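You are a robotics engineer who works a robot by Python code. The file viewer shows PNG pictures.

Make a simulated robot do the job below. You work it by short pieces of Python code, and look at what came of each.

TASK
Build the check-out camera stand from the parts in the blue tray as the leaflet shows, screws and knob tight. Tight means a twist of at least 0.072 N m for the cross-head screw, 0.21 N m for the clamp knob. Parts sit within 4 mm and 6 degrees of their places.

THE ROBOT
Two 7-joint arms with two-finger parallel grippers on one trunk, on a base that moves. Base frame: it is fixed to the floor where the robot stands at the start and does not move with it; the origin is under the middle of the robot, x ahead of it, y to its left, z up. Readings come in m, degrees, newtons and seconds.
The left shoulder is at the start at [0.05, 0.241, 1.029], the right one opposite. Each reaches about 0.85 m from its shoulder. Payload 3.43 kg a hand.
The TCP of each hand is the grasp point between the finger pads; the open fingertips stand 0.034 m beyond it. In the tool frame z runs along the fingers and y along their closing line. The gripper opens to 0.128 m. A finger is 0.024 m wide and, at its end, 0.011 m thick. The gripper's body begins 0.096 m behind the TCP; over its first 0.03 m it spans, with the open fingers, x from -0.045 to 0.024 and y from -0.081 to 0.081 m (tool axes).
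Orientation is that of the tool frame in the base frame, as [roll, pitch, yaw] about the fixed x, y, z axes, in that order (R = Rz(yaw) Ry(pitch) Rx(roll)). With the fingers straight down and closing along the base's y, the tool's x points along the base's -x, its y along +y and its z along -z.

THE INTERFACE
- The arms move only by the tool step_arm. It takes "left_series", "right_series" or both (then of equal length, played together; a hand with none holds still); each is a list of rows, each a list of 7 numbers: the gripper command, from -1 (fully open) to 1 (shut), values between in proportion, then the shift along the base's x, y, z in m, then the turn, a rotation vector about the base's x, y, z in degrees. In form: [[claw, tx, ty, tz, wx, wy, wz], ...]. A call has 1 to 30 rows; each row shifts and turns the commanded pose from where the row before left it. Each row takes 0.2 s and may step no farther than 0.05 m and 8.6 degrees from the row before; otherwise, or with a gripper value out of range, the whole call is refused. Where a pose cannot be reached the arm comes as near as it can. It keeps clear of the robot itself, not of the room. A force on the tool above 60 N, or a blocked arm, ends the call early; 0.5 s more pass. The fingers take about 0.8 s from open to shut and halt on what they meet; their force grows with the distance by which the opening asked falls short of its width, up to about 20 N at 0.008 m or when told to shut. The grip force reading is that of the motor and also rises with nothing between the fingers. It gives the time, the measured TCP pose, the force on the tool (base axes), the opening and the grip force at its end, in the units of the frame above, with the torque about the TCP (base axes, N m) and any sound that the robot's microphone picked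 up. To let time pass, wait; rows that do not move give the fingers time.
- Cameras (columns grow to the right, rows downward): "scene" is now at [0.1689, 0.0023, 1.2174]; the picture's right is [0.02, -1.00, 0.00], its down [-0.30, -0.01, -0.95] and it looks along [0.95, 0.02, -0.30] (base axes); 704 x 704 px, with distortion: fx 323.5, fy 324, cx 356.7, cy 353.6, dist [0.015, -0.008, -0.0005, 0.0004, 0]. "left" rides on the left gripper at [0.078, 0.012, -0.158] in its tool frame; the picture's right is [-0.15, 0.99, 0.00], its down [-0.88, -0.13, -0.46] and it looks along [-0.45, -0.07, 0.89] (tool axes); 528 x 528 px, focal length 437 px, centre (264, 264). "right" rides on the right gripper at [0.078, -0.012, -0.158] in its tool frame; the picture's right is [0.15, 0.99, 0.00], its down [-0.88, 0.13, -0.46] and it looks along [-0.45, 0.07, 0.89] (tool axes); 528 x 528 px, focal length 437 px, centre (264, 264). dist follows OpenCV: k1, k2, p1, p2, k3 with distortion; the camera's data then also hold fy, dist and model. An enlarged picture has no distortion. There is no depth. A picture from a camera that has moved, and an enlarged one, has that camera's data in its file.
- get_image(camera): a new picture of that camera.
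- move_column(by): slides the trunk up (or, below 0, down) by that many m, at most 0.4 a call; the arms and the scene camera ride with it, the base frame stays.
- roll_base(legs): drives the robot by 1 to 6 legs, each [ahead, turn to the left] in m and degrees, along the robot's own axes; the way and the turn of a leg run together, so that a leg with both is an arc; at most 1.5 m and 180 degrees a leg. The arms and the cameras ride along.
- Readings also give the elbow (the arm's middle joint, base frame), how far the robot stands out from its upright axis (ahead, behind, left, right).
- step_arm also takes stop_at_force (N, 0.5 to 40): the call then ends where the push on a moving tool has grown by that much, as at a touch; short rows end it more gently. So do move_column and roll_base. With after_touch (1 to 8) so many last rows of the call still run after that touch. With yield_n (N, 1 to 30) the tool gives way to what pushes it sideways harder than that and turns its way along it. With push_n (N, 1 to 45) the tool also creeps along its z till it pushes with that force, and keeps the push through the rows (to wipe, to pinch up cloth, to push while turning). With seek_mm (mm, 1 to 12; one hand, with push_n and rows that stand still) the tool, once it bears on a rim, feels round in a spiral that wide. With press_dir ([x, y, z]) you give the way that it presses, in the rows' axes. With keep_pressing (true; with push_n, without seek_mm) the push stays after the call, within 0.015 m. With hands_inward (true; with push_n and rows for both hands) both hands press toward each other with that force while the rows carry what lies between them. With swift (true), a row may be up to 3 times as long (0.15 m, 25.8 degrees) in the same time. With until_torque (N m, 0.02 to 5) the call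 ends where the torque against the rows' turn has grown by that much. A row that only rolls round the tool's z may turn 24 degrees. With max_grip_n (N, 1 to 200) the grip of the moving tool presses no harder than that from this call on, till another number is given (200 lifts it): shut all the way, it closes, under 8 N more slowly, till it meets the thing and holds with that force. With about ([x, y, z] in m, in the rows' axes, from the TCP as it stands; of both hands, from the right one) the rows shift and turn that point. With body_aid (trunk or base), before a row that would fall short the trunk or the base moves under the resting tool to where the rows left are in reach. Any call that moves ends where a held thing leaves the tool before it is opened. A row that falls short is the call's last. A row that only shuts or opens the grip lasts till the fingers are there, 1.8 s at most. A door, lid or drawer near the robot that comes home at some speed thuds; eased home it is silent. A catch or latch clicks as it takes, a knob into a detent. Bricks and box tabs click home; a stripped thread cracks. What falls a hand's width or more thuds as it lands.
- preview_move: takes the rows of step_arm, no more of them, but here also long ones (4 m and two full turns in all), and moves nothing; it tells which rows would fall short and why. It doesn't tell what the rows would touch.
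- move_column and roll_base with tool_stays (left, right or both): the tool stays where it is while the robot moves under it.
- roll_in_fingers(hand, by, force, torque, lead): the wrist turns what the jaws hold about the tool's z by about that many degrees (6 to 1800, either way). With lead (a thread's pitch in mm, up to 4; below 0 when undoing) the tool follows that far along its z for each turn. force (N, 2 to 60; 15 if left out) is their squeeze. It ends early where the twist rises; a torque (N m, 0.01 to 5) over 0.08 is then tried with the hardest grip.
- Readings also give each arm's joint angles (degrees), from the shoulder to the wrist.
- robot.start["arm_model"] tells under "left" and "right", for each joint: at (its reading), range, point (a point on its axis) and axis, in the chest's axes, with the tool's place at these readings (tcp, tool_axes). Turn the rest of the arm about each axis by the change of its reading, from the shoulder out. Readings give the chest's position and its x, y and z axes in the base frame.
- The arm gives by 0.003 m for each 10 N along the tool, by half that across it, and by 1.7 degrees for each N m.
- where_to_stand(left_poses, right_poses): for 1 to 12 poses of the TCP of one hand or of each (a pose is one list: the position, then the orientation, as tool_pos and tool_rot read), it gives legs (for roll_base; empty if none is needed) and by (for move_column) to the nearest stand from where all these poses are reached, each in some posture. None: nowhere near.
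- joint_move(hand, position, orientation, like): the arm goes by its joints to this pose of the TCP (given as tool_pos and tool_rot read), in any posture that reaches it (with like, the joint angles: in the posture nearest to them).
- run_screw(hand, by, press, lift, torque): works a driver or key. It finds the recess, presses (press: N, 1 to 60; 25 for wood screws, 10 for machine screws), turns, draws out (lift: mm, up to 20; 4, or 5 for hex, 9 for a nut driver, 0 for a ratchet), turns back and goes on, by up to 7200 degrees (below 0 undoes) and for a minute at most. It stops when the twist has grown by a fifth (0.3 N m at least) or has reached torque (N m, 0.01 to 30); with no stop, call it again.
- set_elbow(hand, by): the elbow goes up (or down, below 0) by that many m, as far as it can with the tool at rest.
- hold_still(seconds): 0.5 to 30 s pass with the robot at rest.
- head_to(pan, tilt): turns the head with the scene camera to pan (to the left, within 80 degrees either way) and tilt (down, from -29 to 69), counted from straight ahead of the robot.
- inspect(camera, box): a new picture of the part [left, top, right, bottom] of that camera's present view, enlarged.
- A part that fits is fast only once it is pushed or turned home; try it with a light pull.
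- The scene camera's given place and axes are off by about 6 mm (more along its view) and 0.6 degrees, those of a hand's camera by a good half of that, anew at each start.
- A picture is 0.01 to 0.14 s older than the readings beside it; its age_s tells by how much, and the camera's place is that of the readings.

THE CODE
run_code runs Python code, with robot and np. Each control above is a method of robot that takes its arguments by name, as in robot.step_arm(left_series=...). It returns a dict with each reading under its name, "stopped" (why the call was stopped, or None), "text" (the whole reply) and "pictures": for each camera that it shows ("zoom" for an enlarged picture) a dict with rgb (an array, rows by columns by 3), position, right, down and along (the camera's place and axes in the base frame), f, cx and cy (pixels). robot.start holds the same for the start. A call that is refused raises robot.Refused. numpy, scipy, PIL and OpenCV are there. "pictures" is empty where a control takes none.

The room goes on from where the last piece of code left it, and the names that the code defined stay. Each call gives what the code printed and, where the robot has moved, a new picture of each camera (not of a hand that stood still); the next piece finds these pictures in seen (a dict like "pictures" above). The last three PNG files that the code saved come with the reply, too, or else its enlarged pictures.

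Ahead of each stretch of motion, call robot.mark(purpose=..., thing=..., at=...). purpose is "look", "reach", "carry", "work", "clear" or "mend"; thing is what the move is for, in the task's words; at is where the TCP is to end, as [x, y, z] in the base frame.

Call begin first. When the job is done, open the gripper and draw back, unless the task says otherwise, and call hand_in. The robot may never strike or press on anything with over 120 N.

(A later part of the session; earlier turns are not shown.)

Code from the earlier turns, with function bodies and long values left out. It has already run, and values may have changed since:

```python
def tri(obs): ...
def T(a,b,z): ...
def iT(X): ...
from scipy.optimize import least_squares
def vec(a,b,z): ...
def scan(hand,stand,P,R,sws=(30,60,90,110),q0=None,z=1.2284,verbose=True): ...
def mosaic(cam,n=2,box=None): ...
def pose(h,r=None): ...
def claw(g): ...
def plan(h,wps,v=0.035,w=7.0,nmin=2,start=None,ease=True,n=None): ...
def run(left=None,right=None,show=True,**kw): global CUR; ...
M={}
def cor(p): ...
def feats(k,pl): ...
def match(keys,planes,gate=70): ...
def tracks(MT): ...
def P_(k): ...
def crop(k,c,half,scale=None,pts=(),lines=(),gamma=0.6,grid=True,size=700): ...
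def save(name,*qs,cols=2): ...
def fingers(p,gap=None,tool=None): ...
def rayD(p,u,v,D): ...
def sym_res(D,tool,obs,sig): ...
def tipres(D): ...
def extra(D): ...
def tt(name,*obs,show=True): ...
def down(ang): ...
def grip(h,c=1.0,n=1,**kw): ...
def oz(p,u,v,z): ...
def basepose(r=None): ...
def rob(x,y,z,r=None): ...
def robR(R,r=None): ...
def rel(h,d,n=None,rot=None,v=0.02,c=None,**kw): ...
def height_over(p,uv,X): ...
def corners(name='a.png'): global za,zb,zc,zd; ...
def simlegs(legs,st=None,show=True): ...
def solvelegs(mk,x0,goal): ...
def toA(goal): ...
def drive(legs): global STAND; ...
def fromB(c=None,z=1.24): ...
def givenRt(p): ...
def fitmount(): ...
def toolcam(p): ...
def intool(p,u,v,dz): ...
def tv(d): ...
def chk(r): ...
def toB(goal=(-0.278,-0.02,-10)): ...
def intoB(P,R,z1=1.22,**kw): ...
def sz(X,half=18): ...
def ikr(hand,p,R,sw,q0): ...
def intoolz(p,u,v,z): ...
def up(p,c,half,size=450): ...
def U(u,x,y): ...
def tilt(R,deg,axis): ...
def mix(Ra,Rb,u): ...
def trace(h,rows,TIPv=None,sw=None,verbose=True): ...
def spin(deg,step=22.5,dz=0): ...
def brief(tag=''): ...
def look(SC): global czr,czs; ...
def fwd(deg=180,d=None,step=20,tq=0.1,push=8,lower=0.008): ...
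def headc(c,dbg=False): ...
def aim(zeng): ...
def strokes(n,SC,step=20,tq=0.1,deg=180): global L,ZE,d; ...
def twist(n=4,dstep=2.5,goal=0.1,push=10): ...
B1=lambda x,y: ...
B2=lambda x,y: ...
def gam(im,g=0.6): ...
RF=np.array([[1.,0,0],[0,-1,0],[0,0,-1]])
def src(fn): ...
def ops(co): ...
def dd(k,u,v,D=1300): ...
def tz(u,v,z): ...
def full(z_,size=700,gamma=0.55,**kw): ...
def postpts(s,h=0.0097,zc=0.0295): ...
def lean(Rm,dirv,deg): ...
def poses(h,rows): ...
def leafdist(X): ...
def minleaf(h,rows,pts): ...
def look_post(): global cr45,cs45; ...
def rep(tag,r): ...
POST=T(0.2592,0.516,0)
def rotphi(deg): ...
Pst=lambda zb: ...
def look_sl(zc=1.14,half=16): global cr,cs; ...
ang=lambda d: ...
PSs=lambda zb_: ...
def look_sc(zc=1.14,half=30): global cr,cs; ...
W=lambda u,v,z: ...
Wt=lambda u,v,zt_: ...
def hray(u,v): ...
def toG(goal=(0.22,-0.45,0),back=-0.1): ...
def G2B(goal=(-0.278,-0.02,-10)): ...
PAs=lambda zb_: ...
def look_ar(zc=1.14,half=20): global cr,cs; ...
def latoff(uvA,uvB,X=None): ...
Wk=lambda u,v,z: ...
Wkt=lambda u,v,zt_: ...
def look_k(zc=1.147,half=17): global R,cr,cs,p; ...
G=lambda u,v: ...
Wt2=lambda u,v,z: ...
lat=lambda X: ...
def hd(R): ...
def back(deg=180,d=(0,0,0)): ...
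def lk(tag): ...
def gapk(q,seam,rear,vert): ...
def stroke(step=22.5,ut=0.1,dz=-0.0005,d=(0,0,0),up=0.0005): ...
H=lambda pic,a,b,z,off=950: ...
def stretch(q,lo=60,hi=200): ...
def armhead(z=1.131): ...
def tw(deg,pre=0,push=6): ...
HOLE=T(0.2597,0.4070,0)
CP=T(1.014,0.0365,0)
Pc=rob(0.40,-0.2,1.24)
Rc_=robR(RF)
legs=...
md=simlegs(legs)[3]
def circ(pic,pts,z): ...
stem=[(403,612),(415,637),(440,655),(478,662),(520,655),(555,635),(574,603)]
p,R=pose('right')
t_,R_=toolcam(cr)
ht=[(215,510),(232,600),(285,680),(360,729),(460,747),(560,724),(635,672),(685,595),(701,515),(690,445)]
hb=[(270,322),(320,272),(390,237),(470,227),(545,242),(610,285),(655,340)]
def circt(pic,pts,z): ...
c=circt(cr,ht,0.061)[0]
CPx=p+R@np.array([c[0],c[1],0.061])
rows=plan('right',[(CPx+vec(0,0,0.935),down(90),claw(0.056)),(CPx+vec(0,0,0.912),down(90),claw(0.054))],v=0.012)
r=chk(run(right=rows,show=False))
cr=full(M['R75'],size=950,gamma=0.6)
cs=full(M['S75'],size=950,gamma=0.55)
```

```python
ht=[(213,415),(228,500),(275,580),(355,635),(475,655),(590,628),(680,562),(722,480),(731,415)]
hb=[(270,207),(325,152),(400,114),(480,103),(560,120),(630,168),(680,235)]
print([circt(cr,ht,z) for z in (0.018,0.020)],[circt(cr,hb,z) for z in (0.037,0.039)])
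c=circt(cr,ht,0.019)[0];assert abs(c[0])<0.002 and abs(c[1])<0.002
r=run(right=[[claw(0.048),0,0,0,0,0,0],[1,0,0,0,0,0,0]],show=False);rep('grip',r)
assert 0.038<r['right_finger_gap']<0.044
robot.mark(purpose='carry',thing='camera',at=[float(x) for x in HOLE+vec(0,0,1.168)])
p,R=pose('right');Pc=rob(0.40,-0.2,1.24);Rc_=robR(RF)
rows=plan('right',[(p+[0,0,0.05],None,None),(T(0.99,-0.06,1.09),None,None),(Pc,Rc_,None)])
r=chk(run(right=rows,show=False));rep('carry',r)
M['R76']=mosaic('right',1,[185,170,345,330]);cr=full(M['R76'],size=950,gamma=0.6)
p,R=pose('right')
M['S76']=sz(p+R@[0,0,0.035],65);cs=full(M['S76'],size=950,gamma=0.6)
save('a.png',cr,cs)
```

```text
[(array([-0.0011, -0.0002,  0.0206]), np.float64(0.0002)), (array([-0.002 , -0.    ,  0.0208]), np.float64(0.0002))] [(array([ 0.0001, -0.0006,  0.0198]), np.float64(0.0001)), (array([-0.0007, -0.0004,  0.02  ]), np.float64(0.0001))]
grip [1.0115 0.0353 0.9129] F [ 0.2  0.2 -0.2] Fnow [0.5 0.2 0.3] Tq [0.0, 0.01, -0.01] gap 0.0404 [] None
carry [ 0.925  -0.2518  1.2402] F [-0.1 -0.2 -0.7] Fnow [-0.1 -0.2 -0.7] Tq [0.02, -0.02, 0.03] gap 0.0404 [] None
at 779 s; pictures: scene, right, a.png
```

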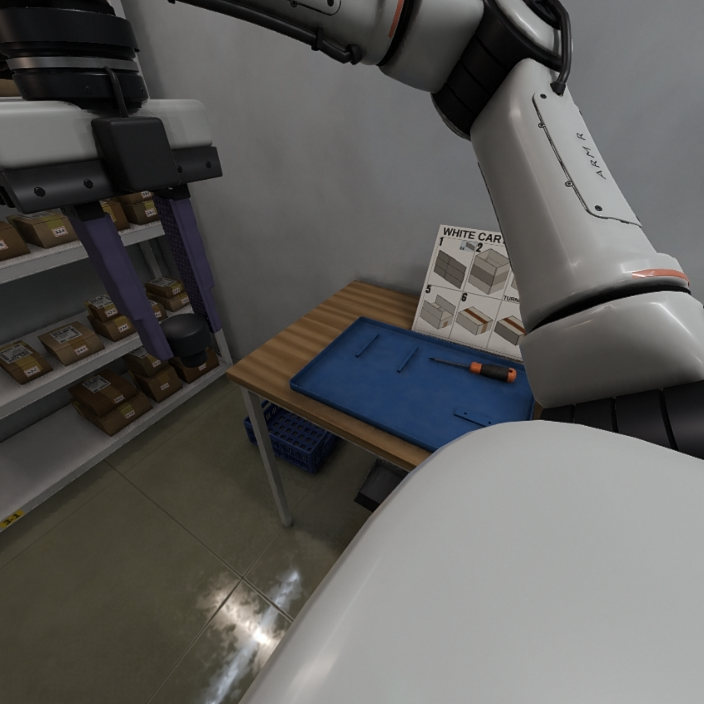

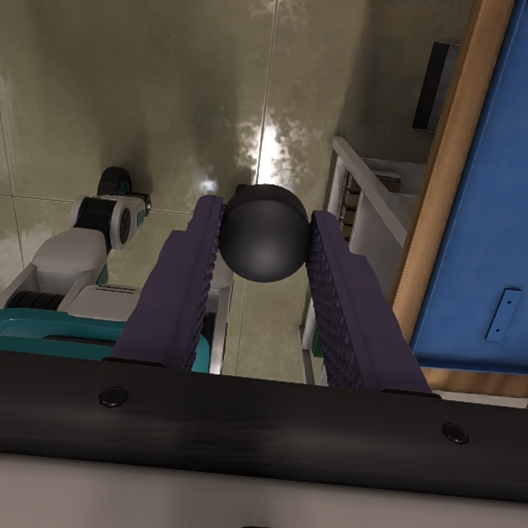

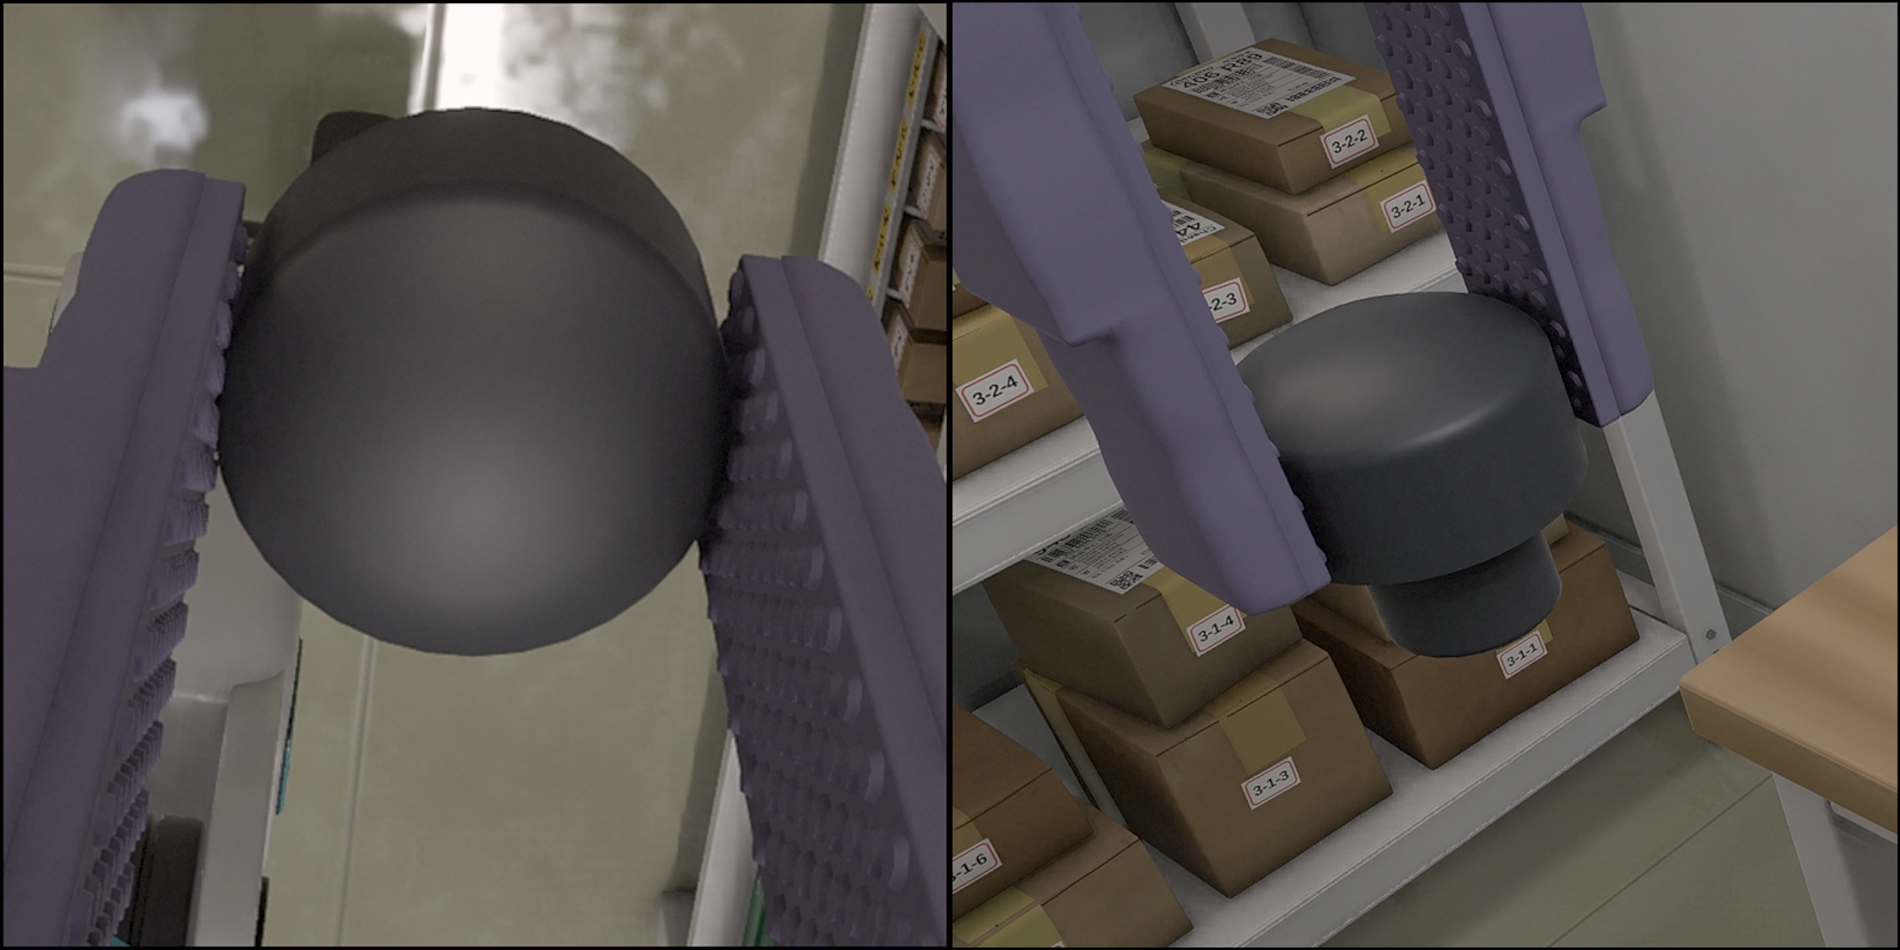

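```python
robot.mark(purpose='carry',thing='camera',at=[float(x) for x in HOLE+vec(0,0,1.168)])
goal=(-0.278,-0.02,-10)
legs=solvelegs(lambda x:[[-x[2],0],[-x[0],x[1]]],[0.78,80,0.3],(goal[0]-0.07,goal[1]+0.04,-80))
assert simlegs(legs,show=False)[3]>0.30
drive(legs)
legs=solvelegs(lambda x:[[x[0],0],[x[1],-x[2]]],[-0.03,0.11,70],goal)
assert simlegs(legs,show=False)[3]>0.29
drive(legs)
M['L77']=mosaic('left',1,[60,0,200,140]);M['L77b']=mosaic('left',1,[165,0,305,140])
M['S77']=sz(POST+vec(0,-0.055,1.125),40)
save('a.png',full(M['L77'],size=900,gamma=0.9),full(M['L77b'],size=900,gamma=0.9))
s77=full(M['S77'],size=1200,gamma=0.7,pts=[HOLE+vec(0,0,1.131)]);save('b.png',s77,cols=1)
```

```text
[[-0.3115, 0.0], [-0.8032, 80.5]]
  -> 0.22 -0.452 0.5 min dist 0.435
  -> -0.348 0.02 -80.0 min dist 0.339
t 785.1 stop None | base [-0.354  0.027] phi -81.0 out [0.497, 0.28, 0.586, 0.501] cz 1.2297
 left: tcp [-0.5367 -0.4261  1.2322] rot [-179.6  -45.2   38.1] gap 0.0454 gf 0.2 F [ 0.1  0.6 -0.4] q [120.  70. -98.  94. -38.  87. -58.] elb [-0.84 -0.21  1.29]
 right: tcp [-0.093  -0.3336  1.2399] rot [179.9   0.  127.8] gap 0.0404 gf 20.2 F [-0.3  0.7 -0.9] q [ 136.   42. -104.   99.  -54.  102.   57.] elb [ 0.11 -0.13  1.4 ]
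 >> stops so far: 2
 >> cut short: leg 2
[[-0.0361, 0.0], [0.1241, -71.0]]
  -> -0.36 0.063 -81.0 min dist 0.372
  -> -0.278 -0.02 -10.0 min dist 0.296
t 789.1 stop None | base [-0.277 -0.019] phi -10.6 out [0.497, 0.28, 0.586, 0.501] cz 1.2306
 left: tcp [ 0.0906 -0.3469  1.2326] rot [-179.7  -45.2  -32.4] gap 0.0454 gf 0.1 F [-0.2  0.1  0.3] q [120.  70. -98.  94. -38.  87. -58.] elb [-0.22 -0.56  1.29]
 right: tcp [0.1508 0.1019 1.2382] rot [-180.    -0.1   57.4] gap 0.0404 gf 20.2 F [ 0.3  1.1 -0.4] q [ 136.   42. -104.   99.  -54.  102.   57.] elb [0.02 0.37 1.4 ]
 >> stops so far: 2
at 789 s; pictures: scene, right, left, a.png, b.png
```

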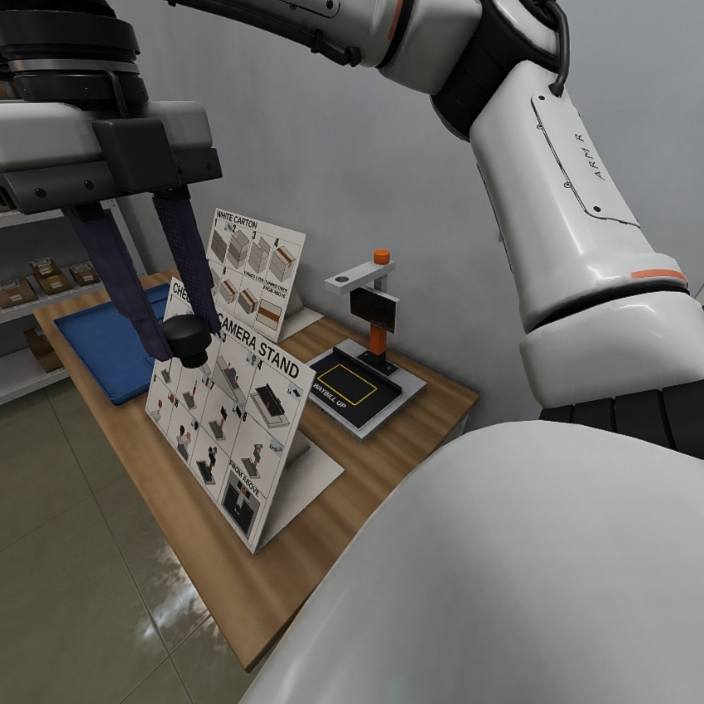

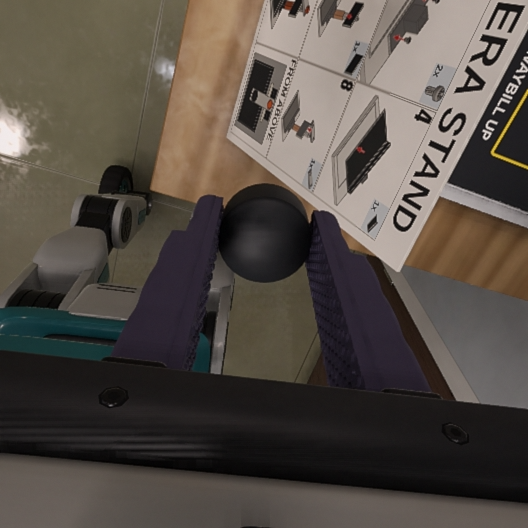

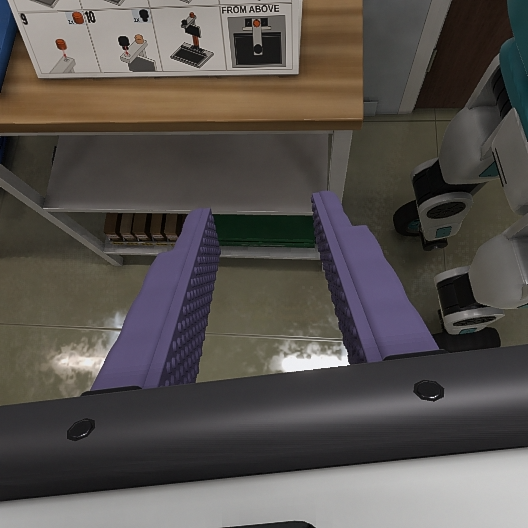

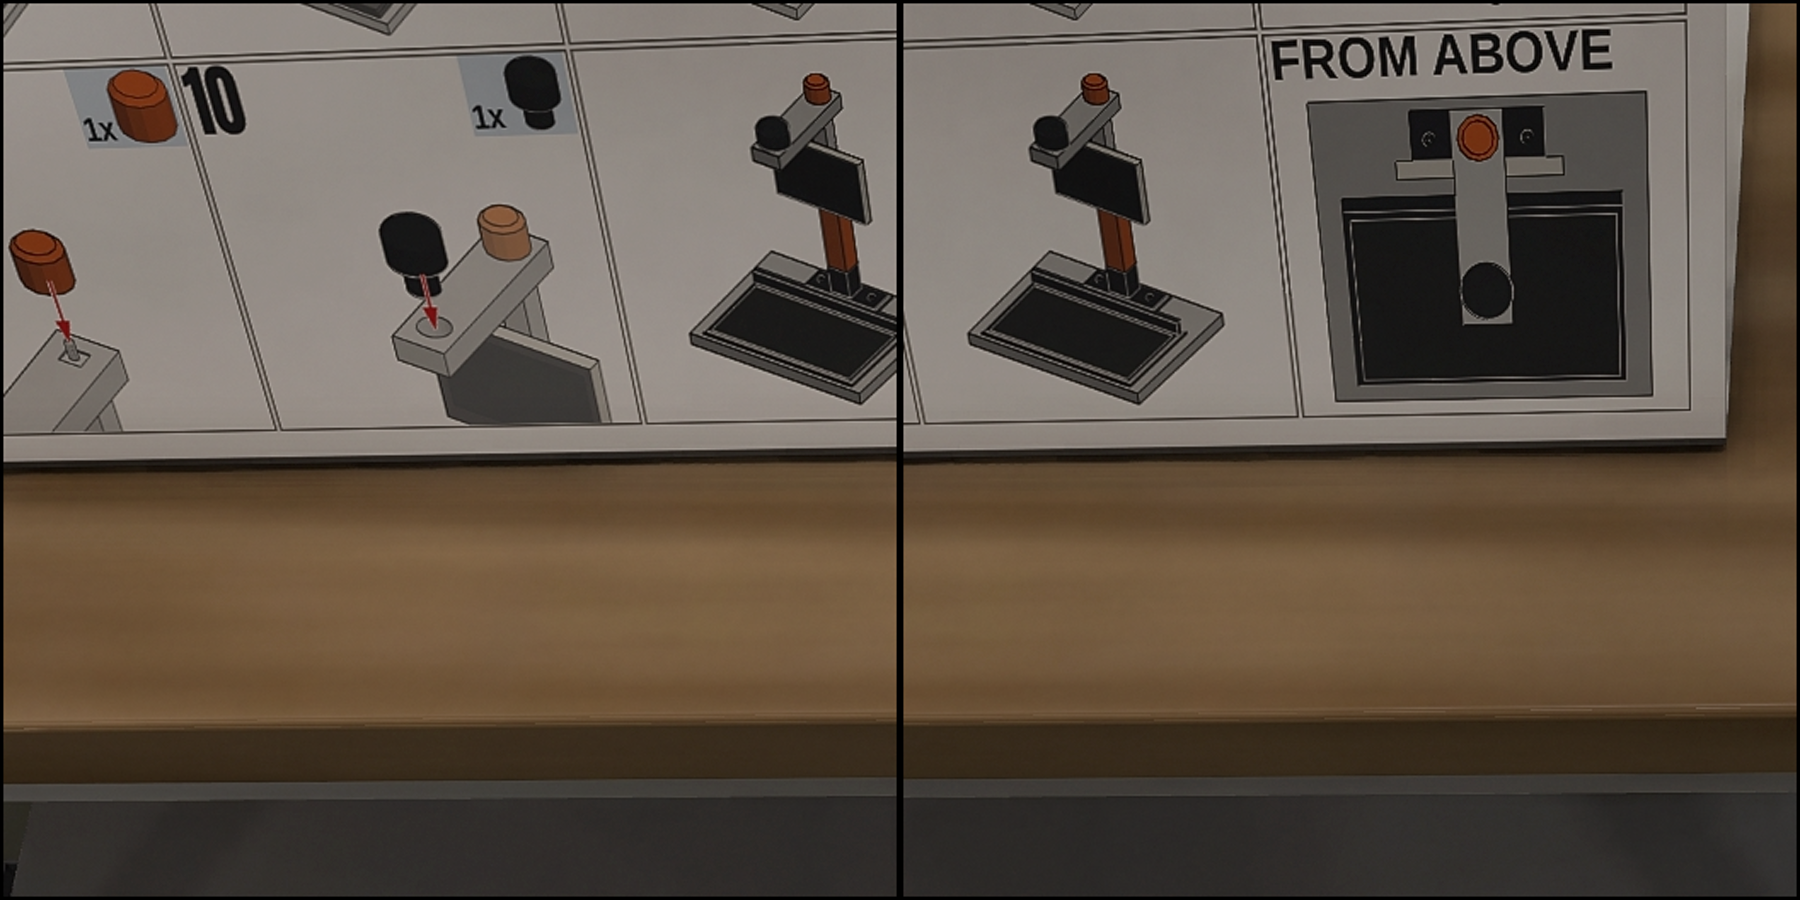

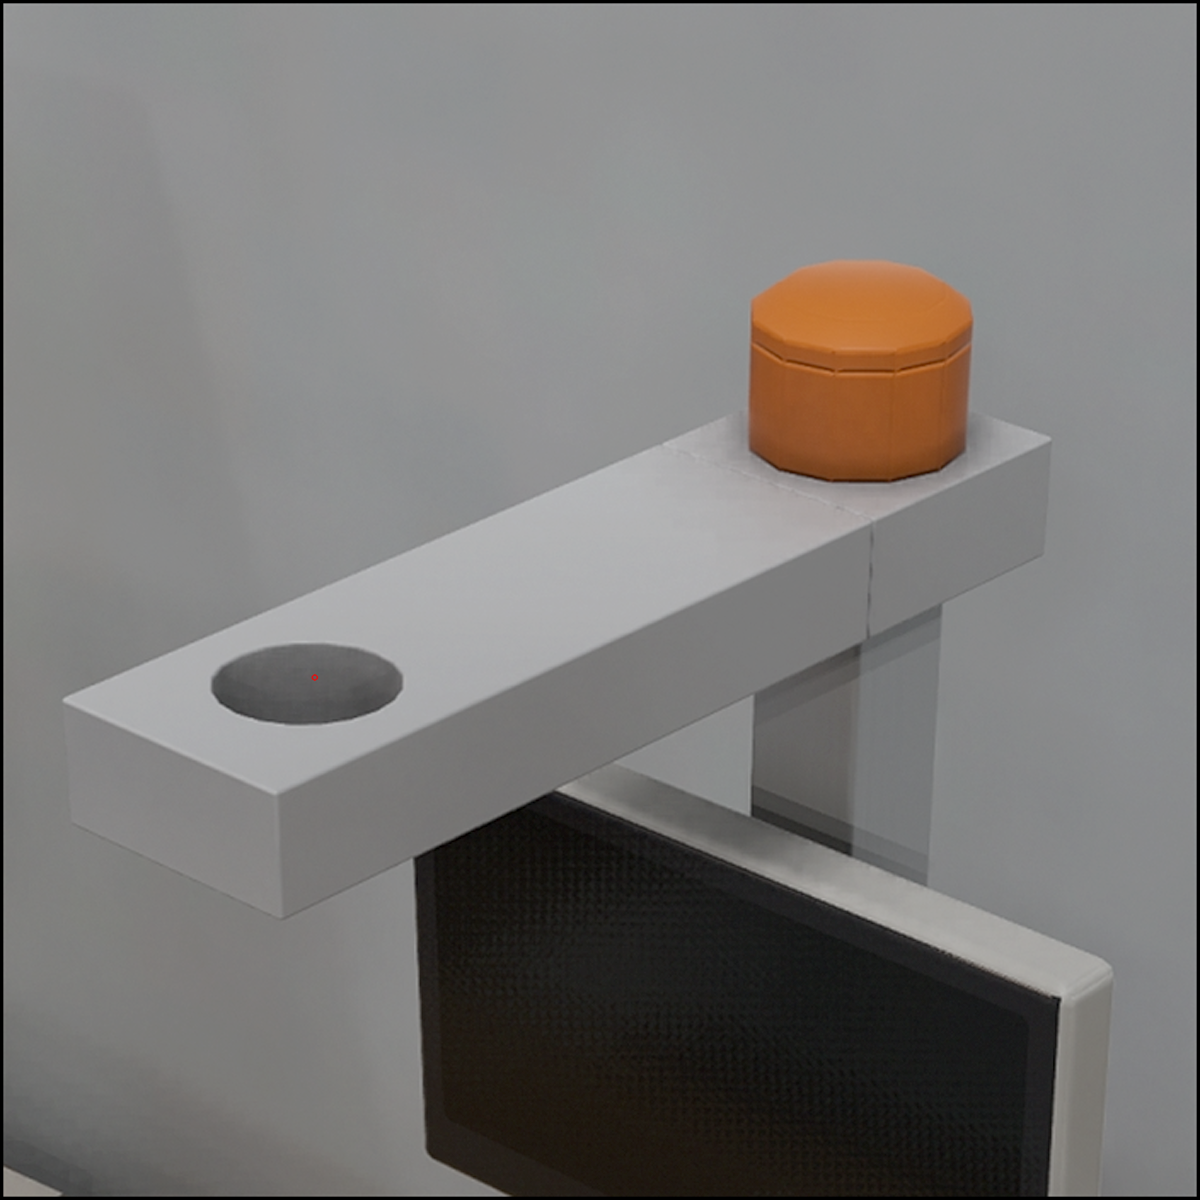

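```python
R1=down(80)
off=R1@np.array([-0.001,0,0])
rows=plan('right',[(T(0.21,0.28,1.24),R1,None),(HOLE-off+vec(-0.004,-0.012,1.222),R1,None),(HOLE-off+vec(0,0,1.199),R1,None)])
print(minleaf('right',rows,[(0,0.04,0.034),(0,-0.04,0.034),(0,0,0.06)]));trace('right',rows)
assert minleaf('right',rows,[(0,0.04,0.034),(0,-0.04,0.034),(0,0,0.06)])>0.05
robot.mark(purpose='carry',thing='camera',at=[float(x) for x in HOLE+vec(0,0,1.169)])
r=chk(run(right=rows,show=False));rep('above',r)
def look_c(zc=1.14):
    global cr,cs,p,R
    p,R=pose('right')
    M['Rx']=mosaic('right',1,[185,135,345,295]); M['Sx']=sz(HOLE+vec(0,0,zc),20)
    cr=full(M['Rx'],size=950,gamma=0.7); cs=full(M['Sx'],size=950,gamma=0.65)
    save('a.png',cr,cs,cols=2)
look_c()
```

```text
0.06026145982359045
2 [0.18 0.18 1.24] [ 145.   49. -118.   97.  -55.  102.   43.] err 0 0 elb [-0.01  0.4   1.4 ] clr [0.208 0.586 0.145] tip 
5 [0.21 0.27 1.24] [ 153.   54. -134.   89.  -57.  103.   26.] err 0 0 elb [-0.04  0.43  1.4 ] clr [0.215 0.541 0.122] tip 
8 [0.24 0.36 1.23] [ 153.   56. -141.   75.  -62.  103.    8.] err 0 0 elb [-0.04  0.43  1.39] clr [0.214 0.473 0.114] tip 
11 [0.26 0.41 1.2 ] [ 148.   58. -142.   69.  -65.  101.    0.] err 0 0 elb [-0.03  0.44  1.37] clr [0.21  0.425 0.108] tip 
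above [0.2605 0.4086 1.1996] F [-0.2  0.7 -0.8] Fnow [-0.2  0.7 -0.8] Tq [0.0, 0.01, -0.01] gap 0.0404 [] None
at 792 s; pictures: scene, right, a.png
```

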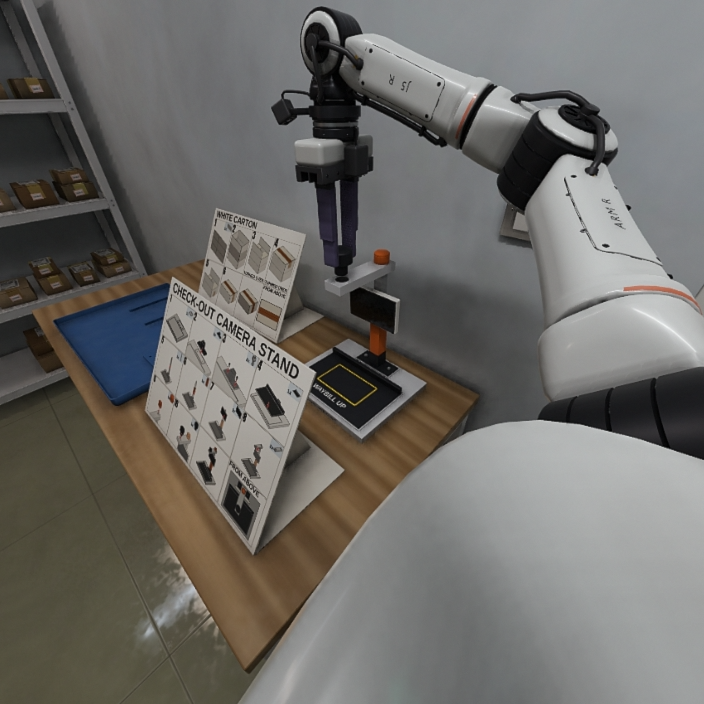

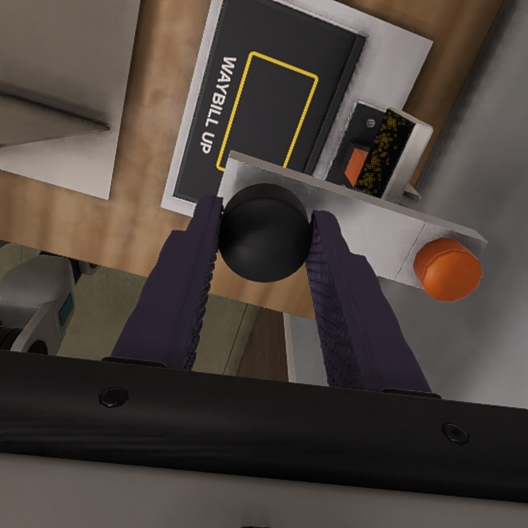

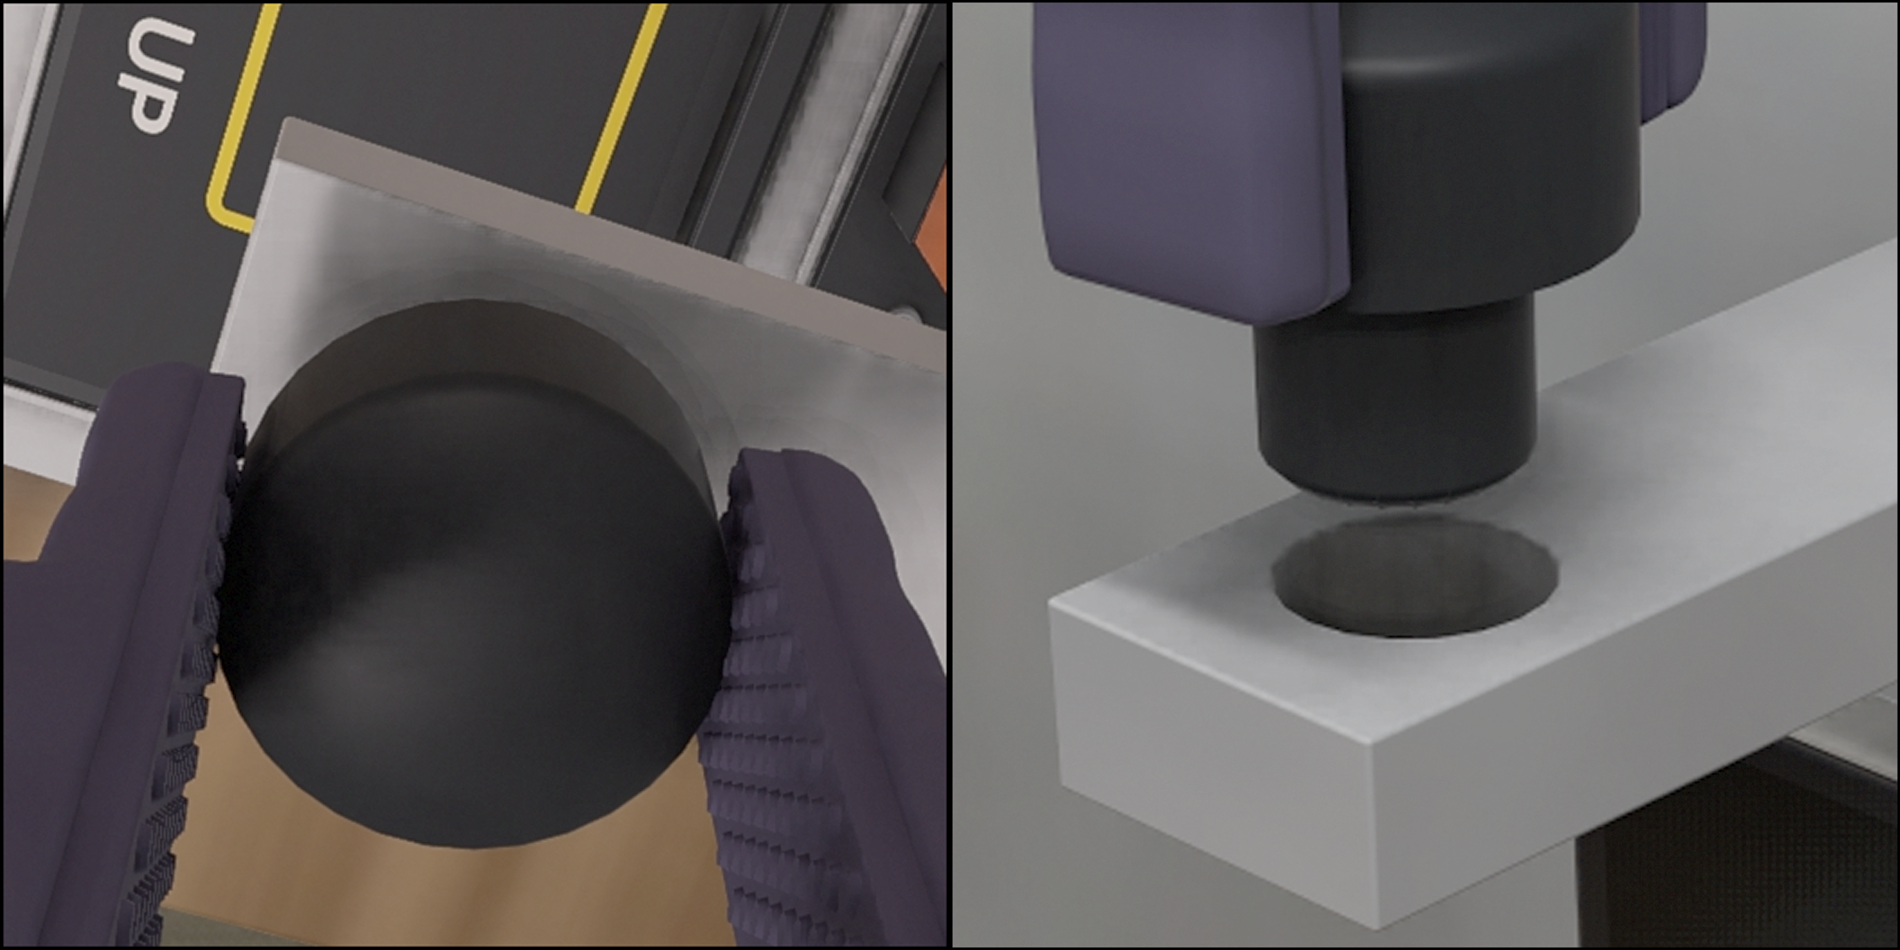

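```python
t_,R_=toolcam(cr)
for z in (0.067,0.0686,0.070):
    q=[Wt2(u,v,z) for u,v in [(274,157),(945,373),(211,372)]];print(z,np.round(q,4)[:,:2].tolist(),'hole',(q[0][:2]+[-0.0196,0.0245]).round(4))
ht=[(218,640),(240,710),(290,785),(365,832),(475,849),(590,822),(670,765),(700,725)]
hb=[(270,405),(325,345),(400,309),(480,298),(560,315),(630,362),(680,428)]
for pts,z in ((ht,0.018),(ht,0.020),(hb,0.038),(hb,0.040)):
    c=circt(cr,pts,z)[0];print(z,c,tv(R_@[c[0],c[1],0.059]).round(4))
print(iT(t_),iT(p),np.degrees(np.arcsin(tv(R_[:,2])[:2])).round(2))
v=iT(HOLE)[:2]-iT(cor(cs)['position'])[:2];v/=np.linalg.norm(v);print('scene right',[-v[1],v[0]])
```

```text
0.067 [[0.0174, -0.025], [0.0177, 0.0425], [-0.0045, -0.0249]] hole [-0.0022 -0.0005]
0.0686 [[0.017, -0.025], [0.0173, 0.043], [-0.0051, -0.0249]] hole [-0.0026 -0.0005]
0.07 [[0.0166, -0.025], [0.017, 0.0434], [-0.0056, -0.0249]] hole [-0.003  -0.0005]
0.018 [-0.0014 -0.0001  0.0203] [-0.0013  0.0003 -0.059 ]
0.02 [-0.0023  0.0001  0.0205] [-0.0022  0.0006 -0.059 ]
0.038 [-0.0003 -0.0004  0.0199] [-0.0003 -0.0002 -0.059 ]
0.04 [-0.0011 -0.0003  0.0201] [-0.0011  0.     -0.059 ]
[0.2624 0.4091 1.1987] [0.2605 0.4086 1.1996] [0.07 0.11]
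scene right [np.float64(-0.6865663090602245), np.float64(0.7270671930870078)]
at 792 s; pictures: none, as the robot has not moved
```

```python
d=vec(-0.0019,-0.0002,0)/2
rows=[[1,d[0],d[1],-0.002,0,0,0]]*2+[[1,0,0,-0.002,0,0,0]]*6
r=run(right=rows,stop_at_force=3.5,show=False);rep('enter',r)
if not r['stopped']:
    r=run(right=[[1,0,0,-0.003,0,0,0]]*3+[[1,0,0,-0.0015,0,0,0]]*8,stop_at_force=4,show=False);rep('in',r)
look_c(1.135)
```

```text
enter [0.2597 0.4075 1.1843] F [ 0.2 -0.3  0.4] Fnow [ 0.2 -0.3  0.4] Tq [-0.01, -0.01, 0.04] gap 0.0404 [] None
in [0.2589 0.4087 1.1679] F [ 0.3  0.4 -1.5] Fnow [ 0.3  0.4 -1.5] Tq [0.06, 0.05, 0.04] gap 0.0404 [('heard', 'snap')] stopped in row 11 (right hand): the force on the tool changed by as much as was asked; the commanded pose now lies on the row's line, as far along as the tool got
at 797 s; pictures: scene, right, a.png
```

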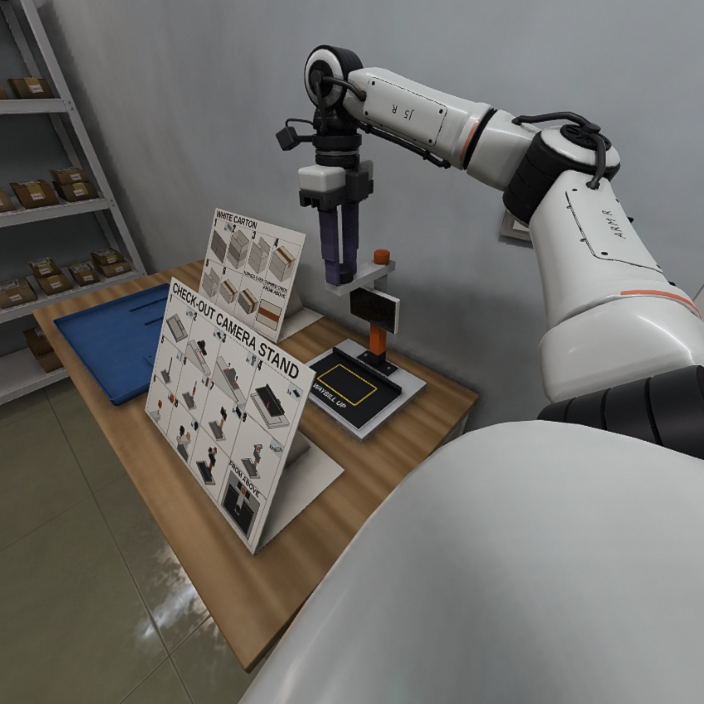

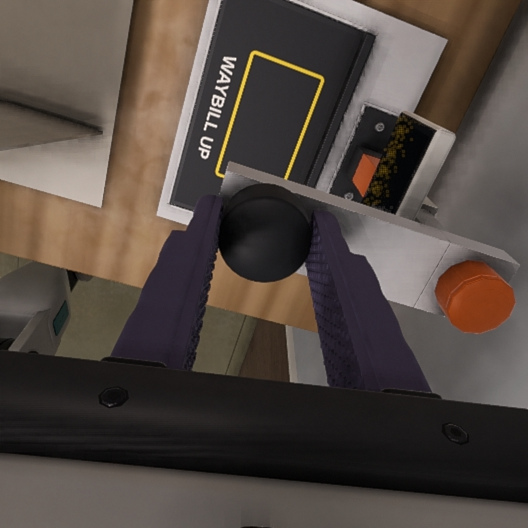

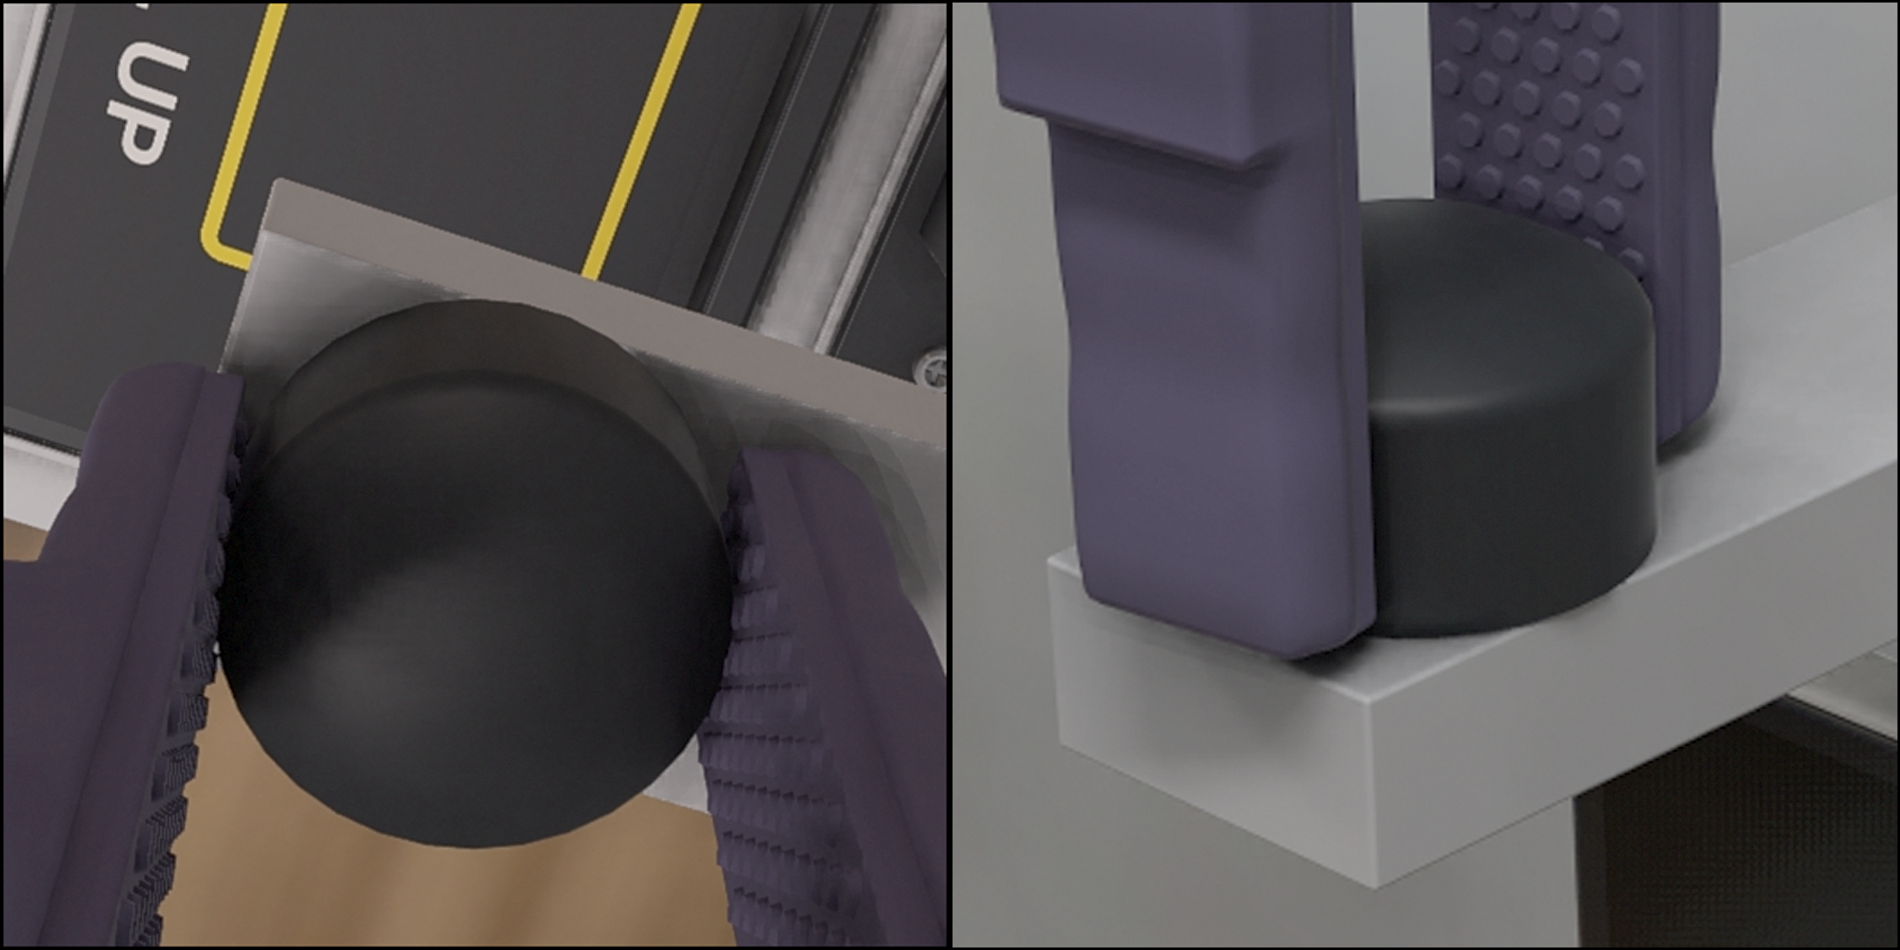

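```python
robot.mark(purpose='work',thing='camera',at=[float(x) for x in pose('right')[0]])
r=robot.hold_still(seconds=0.8);rep('hold',r)
```

```text
hold [0.259  0.4088 1.1679] F [ 0.2  0.2 -1.8] Fnow [ 0.2  0.8 -1.9] Tq [0.04, 0.02, 0.01] gap 0.0404 [] None
at 797 s; pictures: scene
```

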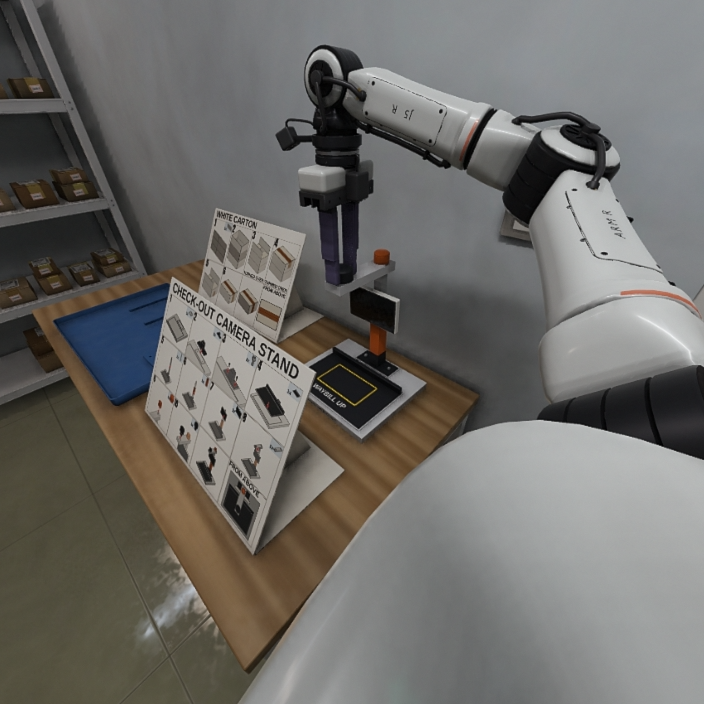

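```python
p,R=pose('right');Pc=rob(0.40,-0.2,1.25)
robot.mark(purpose='clear',thing='camera',at=[float(x) for x in Pc])
r=run(right=[[claw(0.060),0,0,0,0,0,0]],show=False);rep('open',r)
p,R=pose('right')
rows=plan('right',[(p+[0,0,0.045],None,None),(T(0.245,0.37,1.24),None,claw(0.075)),(T(0.21,0.28,1.25),None,claw(0.09)),(Pc,robR(RF),claw(0.10))],v=0.03)
assert minleaf('right',rows,[(0,0.06,0.034),(0,-0.06,0.034),(0,0,0.034)])>0.05
r=chk(run(right=rows))
M['S80']=sz(POST+vec(0,-0.06,1.0),100);M['S80a']=sz(POST+vec(0,-0.055,1.125),42);M['S80b']=sz(POST+vec(0,0,0.90),28);M['S80c']=sz(T(0.26,0.42,0.87),62)
save('a.png',full(M['S80'],size=1100,gamma=0.65),cols=1)
save('b.png',full(M['S80a'],size=950,gamma=0.65),full(M['S80b'],size=950,gamma=0.5))
save('c.png',full(M['S80c'],size=1100,gamma=0.6),cols=1)
```

```text
open [0.2598 0.4086 1.1681] F [ 0.2  0.3 -1.2] Fnow [0.6 1.1 0.2] Tq [-0.01, 0.0, -0.02] gap 0.0602 [] None
t 802.0 stop None | base [-0.277 -0.019] phi -10.6 out [0.502, 0.28, 0.586, 0.494] cz 1.2314
 left: tcp [ 0.0916 -0.3458  1.2318] rot [-179.7  -45.2  -32.4] gap 0.0454 gf 0.0 F [-0.7 -0.7  0.1] q [120.  70. -98.  94. -38.  87. -58.] elb [-0.21 -0.57  1.29]
 right: tcp [0.1558 0.0998 1.2491] rot [-179.9    0.1   57.6] gap 0.0995 gf 0.0 F [0.3 0.  0. ] q [ 140.   40. -109.   96.  -51.  101.   54.] elb [0.01 0.36 1.42]
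 >> right joints allow a turn about the tool's z of: [130.0, -230.0]
 >> stops so far: 2
at 802 s; pictures: scene, right, a.png, b.png, c.png
```

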